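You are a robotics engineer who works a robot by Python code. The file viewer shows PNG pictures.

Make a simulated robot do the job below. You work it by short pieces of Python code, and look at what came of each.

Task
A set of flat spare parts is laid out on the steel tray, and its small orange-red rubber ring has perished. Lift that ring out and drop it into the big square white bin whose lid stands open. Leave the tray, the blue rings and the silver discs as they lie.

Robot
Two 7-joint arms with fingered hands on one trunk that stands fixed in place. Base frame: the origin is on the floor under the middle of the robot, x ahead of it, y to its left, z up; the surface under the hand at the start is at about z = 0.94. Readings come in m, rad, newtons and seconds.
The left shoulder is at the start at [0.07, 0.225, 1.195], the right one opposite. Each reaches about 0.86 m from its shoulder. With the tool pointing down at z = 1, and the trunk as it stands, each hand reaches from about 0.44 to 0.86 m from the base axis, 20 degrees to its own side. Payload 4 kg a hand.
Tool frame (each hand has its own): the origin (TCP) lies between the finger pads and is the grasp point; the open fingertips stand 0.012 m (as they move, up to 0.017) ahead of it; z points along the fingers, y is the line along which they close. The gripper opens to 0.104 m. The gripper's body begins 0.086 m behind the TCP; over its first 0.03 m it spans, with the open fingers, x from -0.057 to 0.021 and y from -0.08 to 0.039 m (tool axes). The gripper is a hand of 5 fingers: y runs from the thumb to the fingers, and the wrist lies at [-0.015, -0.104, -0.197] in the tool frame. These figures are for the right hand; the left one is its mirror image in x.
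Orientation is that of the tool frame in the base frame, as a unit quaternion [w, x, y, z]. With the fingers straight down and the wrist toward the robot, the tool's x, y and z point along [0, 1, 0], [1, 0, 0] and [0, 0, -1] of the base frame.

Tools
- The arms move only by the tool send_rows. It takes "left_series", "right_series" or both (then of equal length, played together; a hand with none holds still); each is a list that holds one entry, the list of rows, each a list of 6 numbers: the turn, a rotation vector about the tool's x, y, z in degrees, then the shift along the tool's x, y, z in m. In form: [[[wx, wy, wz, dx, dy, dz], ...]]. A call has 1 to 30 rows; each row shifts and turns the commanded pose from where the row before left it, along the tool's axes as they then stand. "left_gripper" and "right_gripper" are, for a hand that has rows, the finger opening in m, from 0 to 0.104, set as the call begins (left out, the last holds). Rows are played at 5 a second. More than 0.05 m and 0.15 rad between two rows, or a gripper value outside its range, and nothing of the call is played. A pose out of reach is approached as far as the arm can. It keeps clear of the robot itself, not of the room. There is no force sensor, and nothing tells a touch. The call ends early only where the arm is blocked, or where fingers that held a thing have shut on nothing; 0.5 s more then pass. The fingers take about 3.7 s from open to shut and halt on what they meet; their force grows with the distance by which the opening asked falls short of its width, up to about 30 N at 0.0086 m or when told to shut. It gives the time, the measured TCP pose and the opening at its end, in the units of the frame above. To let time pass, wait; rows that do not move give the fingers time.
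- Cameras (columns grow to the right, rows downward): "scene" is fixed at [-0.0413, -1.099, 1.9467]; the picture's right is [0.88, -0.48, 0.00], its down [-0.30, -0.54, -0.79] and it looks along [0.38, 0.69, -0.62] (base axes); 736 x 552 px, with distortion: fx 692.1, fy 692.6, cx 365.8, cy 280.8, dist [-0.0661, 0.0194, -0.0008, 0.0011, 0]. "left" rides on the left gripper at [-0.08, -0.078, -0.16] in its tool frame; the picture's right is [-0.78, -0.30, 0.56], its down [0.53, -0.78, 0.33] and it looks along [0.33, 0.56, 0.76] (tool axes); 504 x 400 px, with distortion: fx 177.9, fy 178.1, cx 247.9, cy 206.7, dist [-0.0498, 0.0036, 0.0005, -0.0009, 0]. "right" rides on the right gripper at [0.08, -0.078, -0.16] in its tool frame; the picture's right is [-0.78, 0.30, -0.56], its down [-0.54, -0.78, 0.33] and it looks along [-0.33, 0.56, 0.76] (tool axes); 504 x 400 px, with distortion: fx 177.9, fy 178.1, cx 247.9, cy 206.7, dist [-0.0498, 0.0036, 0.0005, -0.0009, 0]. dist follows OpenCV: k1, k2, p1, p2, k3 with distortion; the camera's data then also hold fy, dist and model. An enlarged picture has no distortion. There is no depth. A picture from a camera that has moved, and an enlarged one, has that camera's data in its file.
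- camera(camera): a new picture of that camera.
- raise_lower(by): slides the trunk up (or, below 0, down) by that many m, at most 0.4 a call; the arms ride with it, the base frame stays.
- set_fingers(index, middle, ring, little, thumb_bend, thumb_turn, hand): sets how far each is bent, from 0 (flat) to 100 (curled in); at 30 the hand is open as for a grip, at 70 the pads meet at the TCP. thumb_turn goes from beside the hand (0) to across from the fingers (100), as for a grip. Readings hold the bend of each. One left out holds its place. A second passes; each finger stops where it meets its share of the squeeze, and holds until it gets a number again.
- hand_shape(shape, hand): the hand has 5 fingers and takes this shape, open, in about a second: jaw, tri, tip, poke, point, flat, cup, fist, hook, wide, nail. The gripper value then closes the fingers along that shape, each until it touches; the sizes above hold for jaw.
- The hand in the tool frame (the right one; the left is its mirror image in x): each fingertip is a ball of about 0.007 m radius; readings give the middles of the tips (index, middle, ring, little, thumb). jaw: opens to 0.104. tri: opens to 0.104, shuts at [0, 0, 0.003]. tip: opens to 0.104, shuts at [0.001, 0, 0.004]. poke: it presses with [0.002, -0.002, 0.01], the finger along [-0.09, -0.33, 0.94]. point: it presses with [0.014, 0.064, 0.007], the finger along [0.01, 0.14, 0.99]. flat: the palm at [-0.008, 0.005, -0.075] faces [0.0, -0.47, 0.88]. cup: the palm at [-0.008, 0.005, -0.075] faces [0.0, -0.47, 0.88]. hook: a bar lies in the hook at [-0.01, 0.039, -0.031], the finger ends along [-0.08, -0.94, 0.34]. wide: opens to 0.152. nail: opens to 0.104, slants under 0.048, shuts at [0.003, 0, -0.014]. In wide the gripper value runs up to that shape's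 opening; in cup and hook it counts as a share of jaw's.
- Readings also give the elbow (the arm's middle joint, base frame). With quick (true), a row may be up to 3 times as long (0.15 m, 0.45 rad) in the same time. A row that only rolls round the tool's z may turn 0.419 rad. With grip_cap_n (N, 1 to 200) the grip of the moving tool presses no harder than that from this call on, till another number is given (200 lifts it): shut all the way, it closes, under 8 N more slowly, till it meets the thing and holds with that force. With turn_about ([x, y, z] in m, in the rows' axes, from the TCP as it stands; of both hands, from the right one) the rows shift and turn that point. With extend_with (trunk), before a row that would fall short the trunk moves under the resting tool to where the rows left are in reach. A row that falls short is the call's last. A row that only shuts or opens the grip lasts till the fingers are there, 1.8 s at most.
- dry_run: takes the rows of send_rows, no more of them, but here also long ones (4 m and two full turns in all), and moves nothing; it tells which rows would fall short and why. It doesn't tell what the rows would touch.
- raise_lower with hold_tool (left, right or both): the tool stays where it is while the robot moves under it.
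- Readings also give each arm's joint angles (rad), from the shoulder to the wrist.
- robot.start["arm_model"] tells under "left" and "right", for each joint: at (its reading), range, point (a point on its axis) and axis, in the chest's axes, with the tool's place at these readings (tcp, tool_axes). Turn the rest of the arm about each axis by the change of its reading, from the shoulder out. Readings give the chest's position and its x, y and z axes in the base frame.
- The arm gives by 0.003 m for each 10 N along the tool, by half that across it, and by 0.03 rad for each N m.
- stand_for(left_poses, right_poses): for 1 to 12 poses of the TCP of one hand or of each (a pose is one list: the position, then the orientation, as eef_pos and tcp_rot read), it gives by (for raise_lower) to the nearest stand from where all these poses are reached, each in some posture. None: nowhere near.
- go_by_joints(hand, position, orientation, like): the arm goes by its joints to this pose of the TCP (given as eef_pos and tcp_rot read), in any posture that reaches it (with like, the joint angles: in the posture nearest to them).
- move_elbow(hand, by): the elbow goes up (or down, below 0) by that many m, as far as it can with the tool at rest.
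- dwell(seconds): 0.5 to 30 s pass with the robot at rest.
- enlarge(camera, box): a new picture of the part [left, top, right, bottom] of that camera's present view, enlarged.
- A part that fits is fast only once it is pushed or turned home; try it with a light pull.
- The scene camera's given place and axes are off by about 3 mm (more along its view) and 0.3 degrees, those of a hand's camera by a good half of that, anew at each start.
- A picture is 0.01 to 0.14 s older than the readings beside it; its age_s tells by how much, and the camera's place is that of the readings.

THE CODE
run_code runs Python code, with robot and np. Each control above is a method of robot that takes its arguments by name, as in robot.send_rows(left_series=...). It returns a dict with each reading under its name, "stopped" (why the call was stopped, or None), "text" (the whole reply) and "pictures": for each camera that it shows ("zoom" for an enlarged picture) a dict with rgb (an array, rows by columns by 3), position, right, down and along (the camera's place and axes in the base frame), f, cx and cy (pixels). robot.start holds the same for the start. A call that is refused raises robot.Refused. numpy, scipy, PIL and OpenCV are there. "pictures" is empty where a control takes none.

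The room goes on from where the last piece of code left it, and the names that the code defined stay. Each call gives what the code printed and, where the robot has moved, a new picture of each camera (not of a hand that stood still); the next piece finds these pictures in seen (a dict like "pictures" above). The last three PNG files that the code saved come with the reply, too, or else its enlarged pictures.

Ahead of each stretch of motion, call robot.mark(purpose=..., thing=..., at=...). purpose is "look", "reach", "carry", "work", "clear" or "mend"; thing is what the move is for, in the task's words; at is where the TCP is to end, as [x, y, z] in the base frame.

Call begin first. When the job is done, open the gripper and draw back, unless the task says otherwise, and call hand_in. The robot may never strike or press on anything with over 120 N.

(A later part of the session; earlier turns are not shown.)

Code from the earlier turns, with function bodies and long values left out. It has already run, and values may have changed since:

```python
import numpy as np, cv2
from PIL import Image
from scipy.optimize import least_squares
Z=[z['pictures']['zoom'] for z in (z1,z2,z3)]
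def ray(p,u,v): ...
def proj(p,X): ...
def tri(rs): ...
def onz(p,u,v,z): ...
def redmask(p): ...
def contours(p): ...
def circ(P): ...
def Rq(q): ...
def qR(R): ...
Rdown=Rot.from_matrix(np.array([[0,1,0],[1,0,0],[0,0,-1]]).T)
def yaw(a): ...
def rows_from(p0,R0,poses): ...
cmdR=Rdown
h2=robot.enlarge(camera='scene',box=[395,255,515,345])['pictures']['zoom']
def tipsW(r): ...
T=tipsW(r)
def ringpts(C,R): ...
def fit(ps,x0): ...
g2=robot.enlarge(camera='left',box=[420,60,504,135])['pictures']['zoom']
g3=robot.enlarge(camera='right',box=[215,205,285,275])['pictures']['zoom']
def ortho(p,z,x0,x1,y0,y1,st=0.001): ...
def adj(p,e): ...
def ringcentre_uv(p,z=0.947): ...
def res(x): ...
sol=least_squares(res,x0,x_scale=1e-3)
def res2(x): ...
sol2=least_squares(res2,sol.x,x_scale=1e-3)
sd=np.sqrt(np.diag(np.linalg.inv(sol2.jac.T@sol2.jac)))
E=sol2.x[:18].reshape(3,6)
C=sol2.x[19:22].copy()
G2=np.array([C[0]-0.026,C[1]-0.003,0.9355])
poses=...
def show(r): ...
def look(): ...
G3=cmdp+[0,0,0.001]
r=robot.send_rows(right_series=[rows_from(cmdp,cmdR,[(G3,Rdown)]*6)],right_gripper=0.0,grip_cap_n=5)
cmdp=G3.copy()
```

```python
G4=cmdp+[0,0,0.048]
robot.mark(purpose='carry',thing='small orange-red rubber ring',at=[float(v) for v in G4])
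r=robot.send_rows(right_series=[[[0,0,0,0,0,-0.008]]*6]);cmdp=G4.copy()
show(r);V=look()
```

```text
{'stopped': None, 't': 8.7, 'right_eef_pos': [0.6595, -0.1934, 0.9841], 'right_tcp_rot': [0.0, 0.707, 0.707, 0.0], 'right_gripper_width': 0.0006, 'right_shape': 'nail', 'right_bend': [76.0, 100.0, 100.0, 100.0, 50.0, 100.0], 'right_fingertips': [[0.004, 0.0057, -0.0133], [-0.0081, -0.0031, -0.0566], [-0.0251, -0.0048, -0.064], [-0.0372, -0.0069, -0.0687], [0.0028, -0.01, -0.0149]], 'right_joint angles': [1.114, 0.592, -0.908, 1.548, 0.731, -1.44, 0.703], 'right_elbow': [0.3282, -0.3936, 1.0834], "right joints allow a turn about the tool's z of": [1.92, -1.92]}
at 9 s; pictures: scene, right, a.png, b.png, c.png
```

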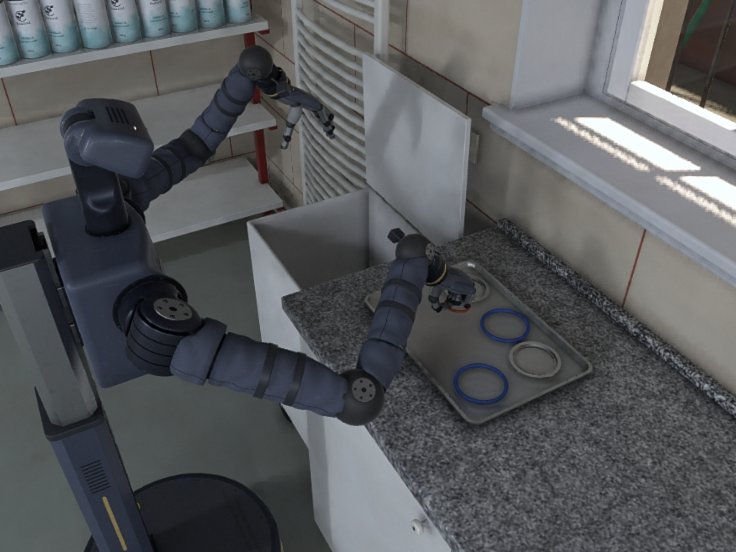

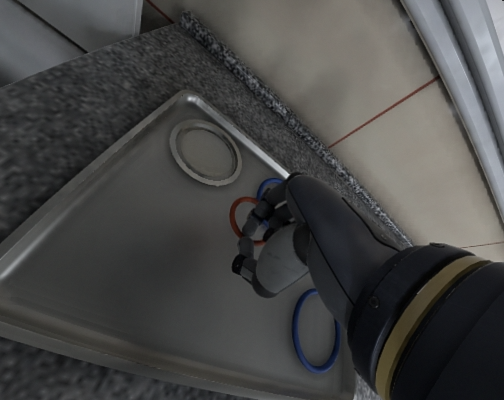

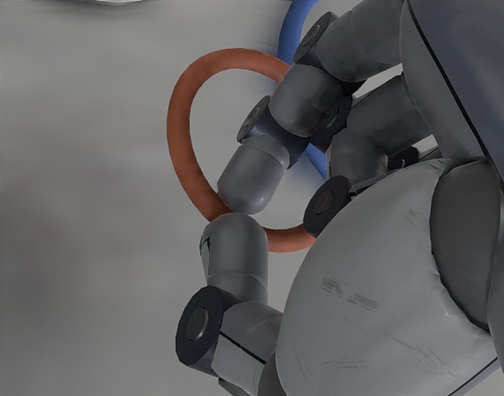

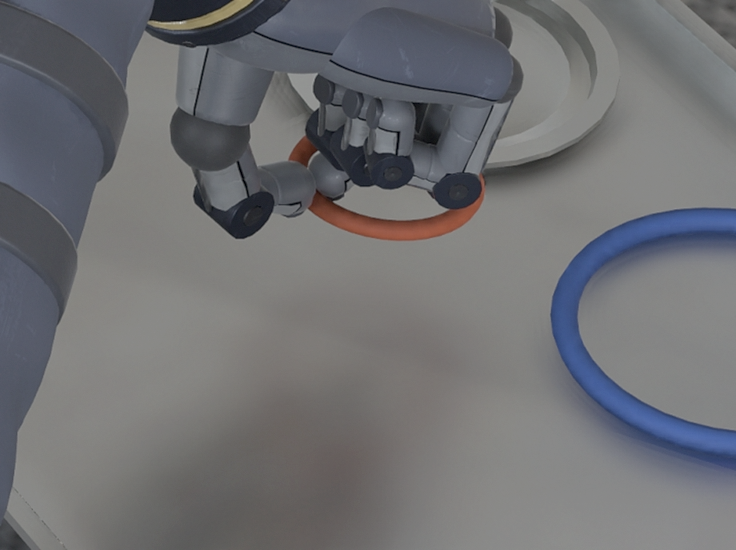

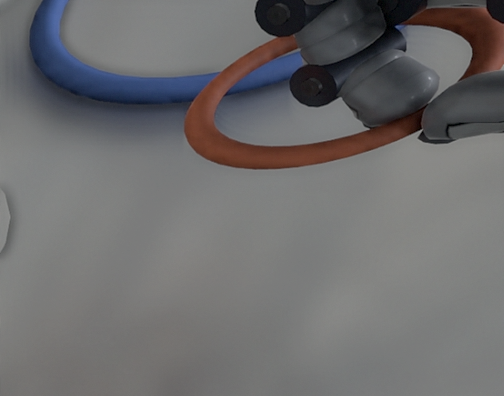

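```python
D=np.array([0.655,0.21,0.955])
P=[cmdp,cmdp+[0,0.05,0.06],np.array([0.657,0.15,1.04]),D]
n=18;poses=[]
for i in range(n):
    t=0.5-0.5*np.cos(np.pi*(i+1)/n)
    q=(1-t)**3*P[0]+3*(1-t)**2*t*P[1]+3*(1-t)*t*t*P[2]+t**3*P[3]
    poses.append((q,yaw(48*t)))
rows=rows_from(cmdp,cmdR,poses)
LT=np.array(r['left_eef_pos'])+Rq(r['left_tcp_rot']).apply(np.array(r['left_fingertips']))
cl=[min(np.linalg.norm(LT-(q+Q.apply(o)),axis=1).min() for q,Q in poses) for o in ([0.08,-0.078,-0.16],[-0.015,-0.104,-0.197])]
print(cl,np.linalg.norm(np.array(rows)[:,3:],axis=1).max())
d=robot.dry_run(right_series=[rows]);print(d['text'])
if 'every row is in reach' in d['text'] and min(cl)>0.09:
    robot.mark(purpose='carry',thing='small orange-red rubber ring',at=[float(v) for v in D])
    r=robot.send_rows(right_series=[rows]);cmdp=D.copy();cmdR=yaw(48);show(r)
    Image.fromarray(robot.camera(camera='left')['pictures']['left']['rgb']).save('l.png')
```

```text
[np.float64(0.11091884082743983), np.float64(0.13930786810554308)] 0.04528815720480444
every row is in reach
right fingertips at the last pose, as now bent (base frame): [[0.655, 0.217, 0.968], [0.658, 0.202, 1.012], [0.669, 0.189, 1.019], [0.678, 0.181, 1.024], [0.645, 0.204, 0.97]]
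{'stopped': None, 't': 12.9, 'right_eef_pos': [0.6552, 0.2104, 0.9541], 'right_tcp_rot': [-0.001, 0.36, 0.933, -0.001], 'right_gripper_width': 0.0013, 'right_shape': 'nail', 'right_bend': [76.0, 100.0, 100.0, 100.0, 50.0, 100.0], 'right_fingertips': [[0.0044, 0.0054, -0.0139], [-0.0081, -0.0031, -0.0566], [-0.0251, -0.0048, -0.064], [-0.0372, -0.0069, -0.0687], [0.0028, -0.01, -0.0149]], 'right_joint angles': [1.443, -0.361, -1.391, 0.466, 1.328, -0.922, -0.021], 'right_elbow': [0.3704, -0.0919, 1.1571], "right joints allow a turn about the tool's z of": [0.349, 0.0]}
at 13 s; pictures: scene, right, l.png
```

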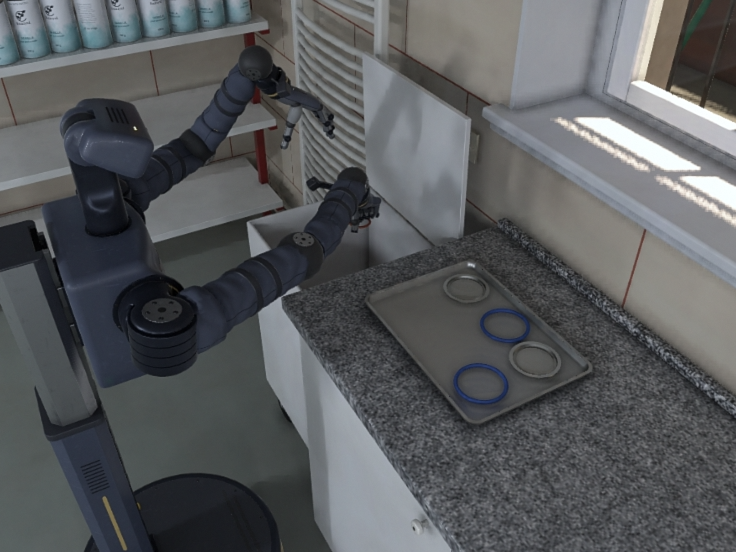

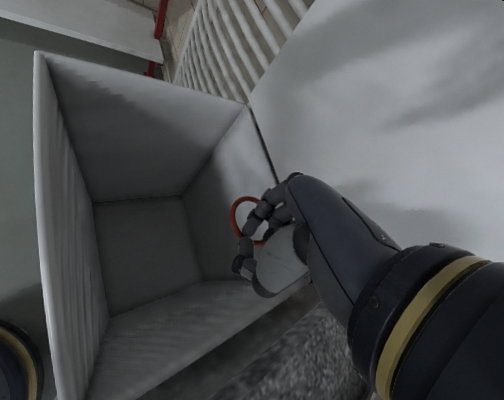

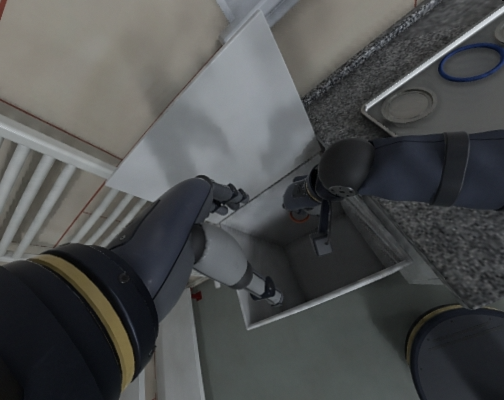

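```python
robot.mark(purpose='clear',thing='small orange-red rubber ring',at=[float(v) for v in D])
r=robot.send_rows(right_series=[[[0,0,0,0,0,0]]*3],right_gripper=0.035);show(r)
for n,c,b in (('a','right',[70,170,300,370]),('c','left',[260,190,410,320])):
    p=robot.enlarge(camera=c,box=b)['pictures']['zoom']
    Image.fromarray((255*(p['rgb']/255)**0.7).astype(np.uint8)).save(n+'.png')
```

```text
{'stopped': None, 't': 15.0, 'right_eef_pos': [0.6555, 0.2103, 0.9537], 'right_tcp_rot': [-0.001, 0.36, 0.933, -0.002], 'right_gripper_width': 0.0334, 'right_shape': 'nail', 'right_bend': [68.0, 93.0, 95.0, 96.0, 49.0, 100.0], 'right_fingertips': [[0.0014, 0.0243, -0.013], [-0.0084, -0.0041, -0.0467], [-0.025, -0.0066, -0.056], [-0.037, -0.0088, -0.0618], [0.0024, -0.025, -0.0144]], 'right_joint angles': [1.443, -0.363, -1.389, 0.461, 1.328, -0.92, -0.024], 'right_elbow': [0.3675, -0.0891, 1.159], "right joints allow a turn about the tool's z of": [0.349, 0.0]}
at 15 s; pictures: scene, right, a.png, c.png
```

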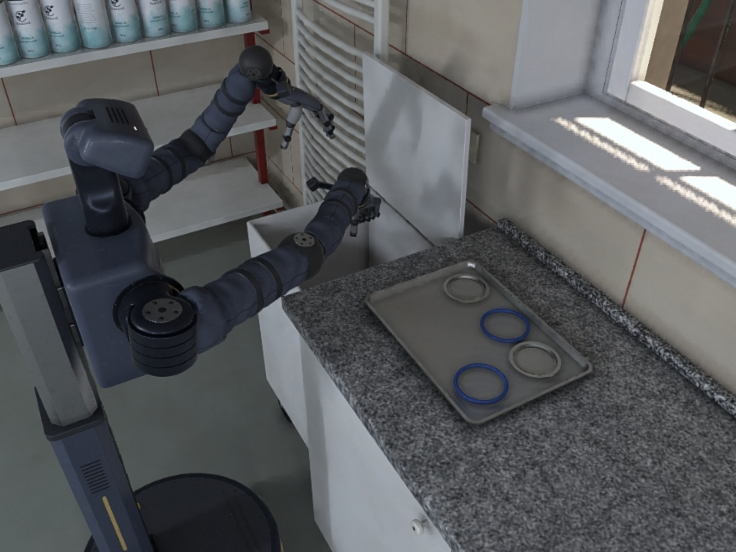

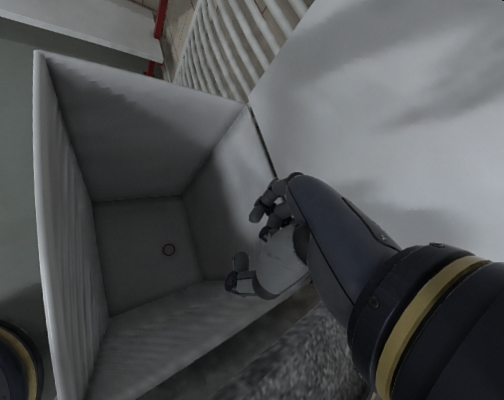

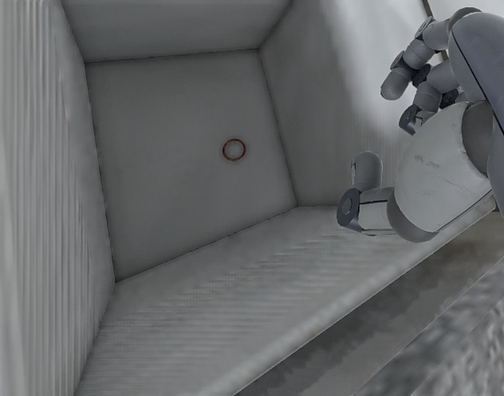

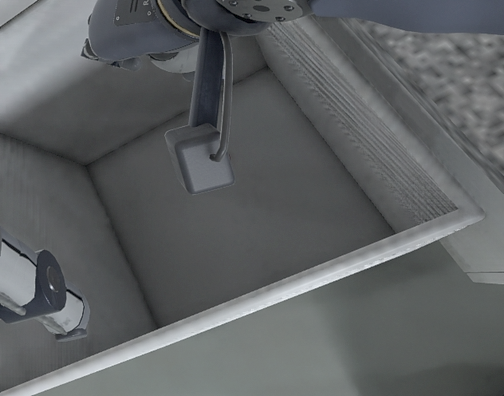

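```python
F=np.array([0.60,-0.09,1.08])
P=[cmdp,cmdp+[-0.005,-0.09,0.05],np.array([0.62,0.0,1.06]),F]
n=12;poses=[]
for i in range(n):
    t=0.5-0.5*np.cos(np.pi*(i+1)/n)
    q=(1-t)**3*P[0]+3*(1-t)**2*t*P[1]+3*(1-t)*t*t*P[2]+t**3*P[3]
    poses.append((q,yaw(48-33*t)))
rows=rows_from(cmdp,cmdR,poses)
cl=[min(np.linalg.norm(LT-(q+Q.apply(o)),axis=1).min() for q,Q in poses) for o in ([0.08,-0.078,-0.16],[-0.015,-0.104,-0.197])]
d=robot.dry_run(right_series=[rows]);print(cl,d['text'])
if 'every row is in reach' in d['text'] and min(cl)>0.09:
    robot.mark(purpose='clear',thing='big square white bin',at=[float(v) for v in F])
    r=robot.send_rows(right_series=[rows],right_gripper=0.104);show(r)
    e=robot.enlarge(camera='scene',box=[380,240,620,430])['pictures']['zoom']
    Image.fromarray(((e['rgb'].astype(float)+Z[0]['rgb'])/2).astype(np.uint8)).save('blend.png')
    p=robot.enlarge(camera='left',box=[260,190,410,320])['pictures']['zoom']
    Image.fromarray((255*(p['rgb']/255)**0.7).astype(np.uint8)).save('c.png')
```

```text
[np.float64(0.11849646469190368), np.float64(0.14203211852622666)] every row is in reach
right fingertips at the last pose, as now bent (base frame): [[0.622, -0.082, 1.093], [0.598, -0.1, 1.127], [0.599, -0.116, 1.136], [0.602, -0.128, 1.142], [0.575, -0.095, 1.095]]
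{'stopped': None, 't': 17.9, 'right_eef_pos': [0.5998, -0.089, 1.0787], 'right_tcp_rot': [-0.001, 0.607, 0.795, 0.001], 'right_gripper_width': 0.0988, 'right_shape': 'nail', 'right_bend': [30.0, 93.0, 95.0, 96.0, 33.0, 97.0], 'right_fingertips': [[0.0006, 0.057, 0.0017], [-0.0084, -0.0041, -0.0467], [-0.0247, -0.0068, -0.0547], [-0.0358, -0.0089, -0.0619], [0.0001, -0.0594, 0.002]], 'right_joint angles': [1.621, 0.607, -1.401, 1.716, 1.155, -1.328, 0.867], 'right_elbow': [0.3486, -0.3962, 1.217], "right joints allow a turn about the tool's z of": [2.443, -2.094]}
at 18 s; pictures: scene, right, blend.png, c.png
```

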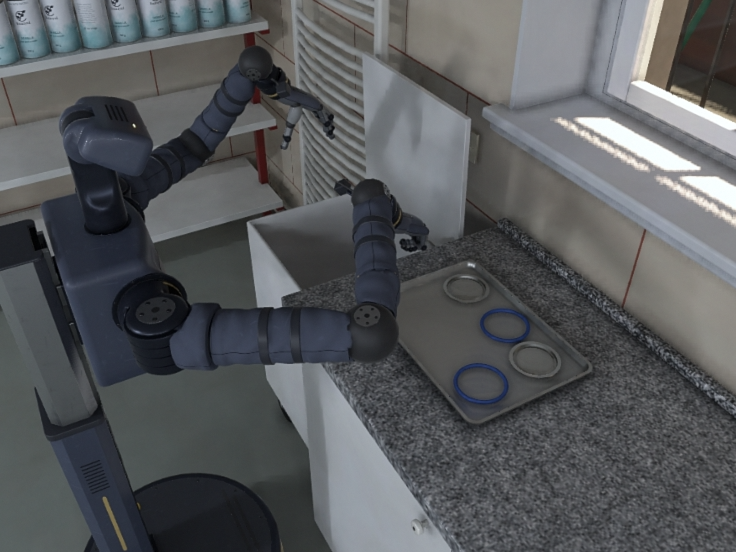

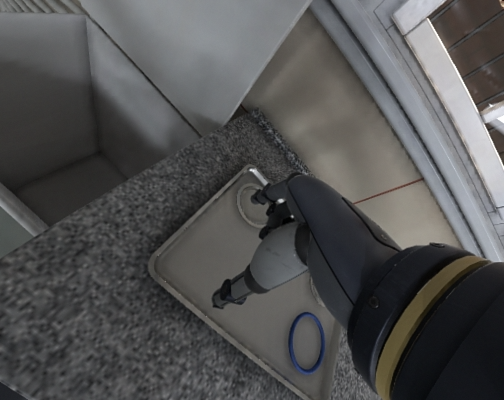

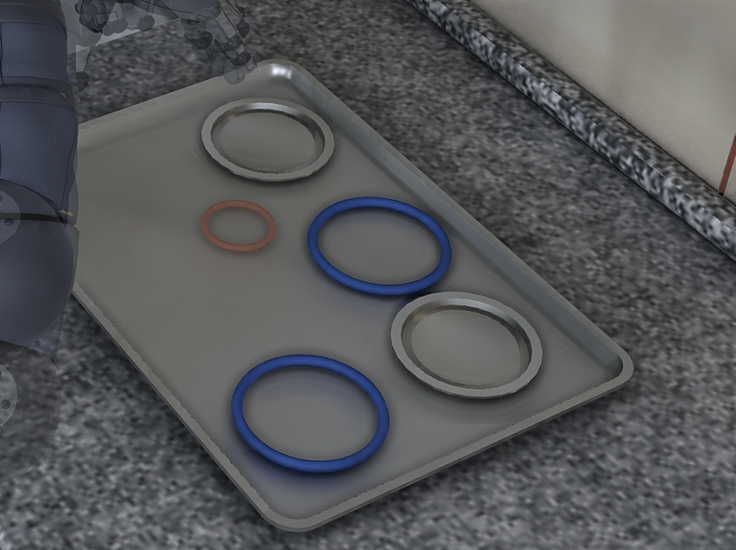

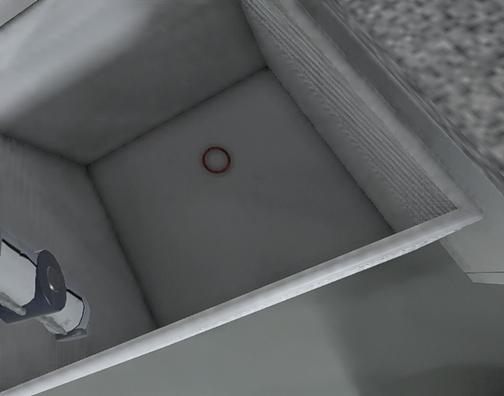

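Request:
hand_in()

```text
Handed in.
```

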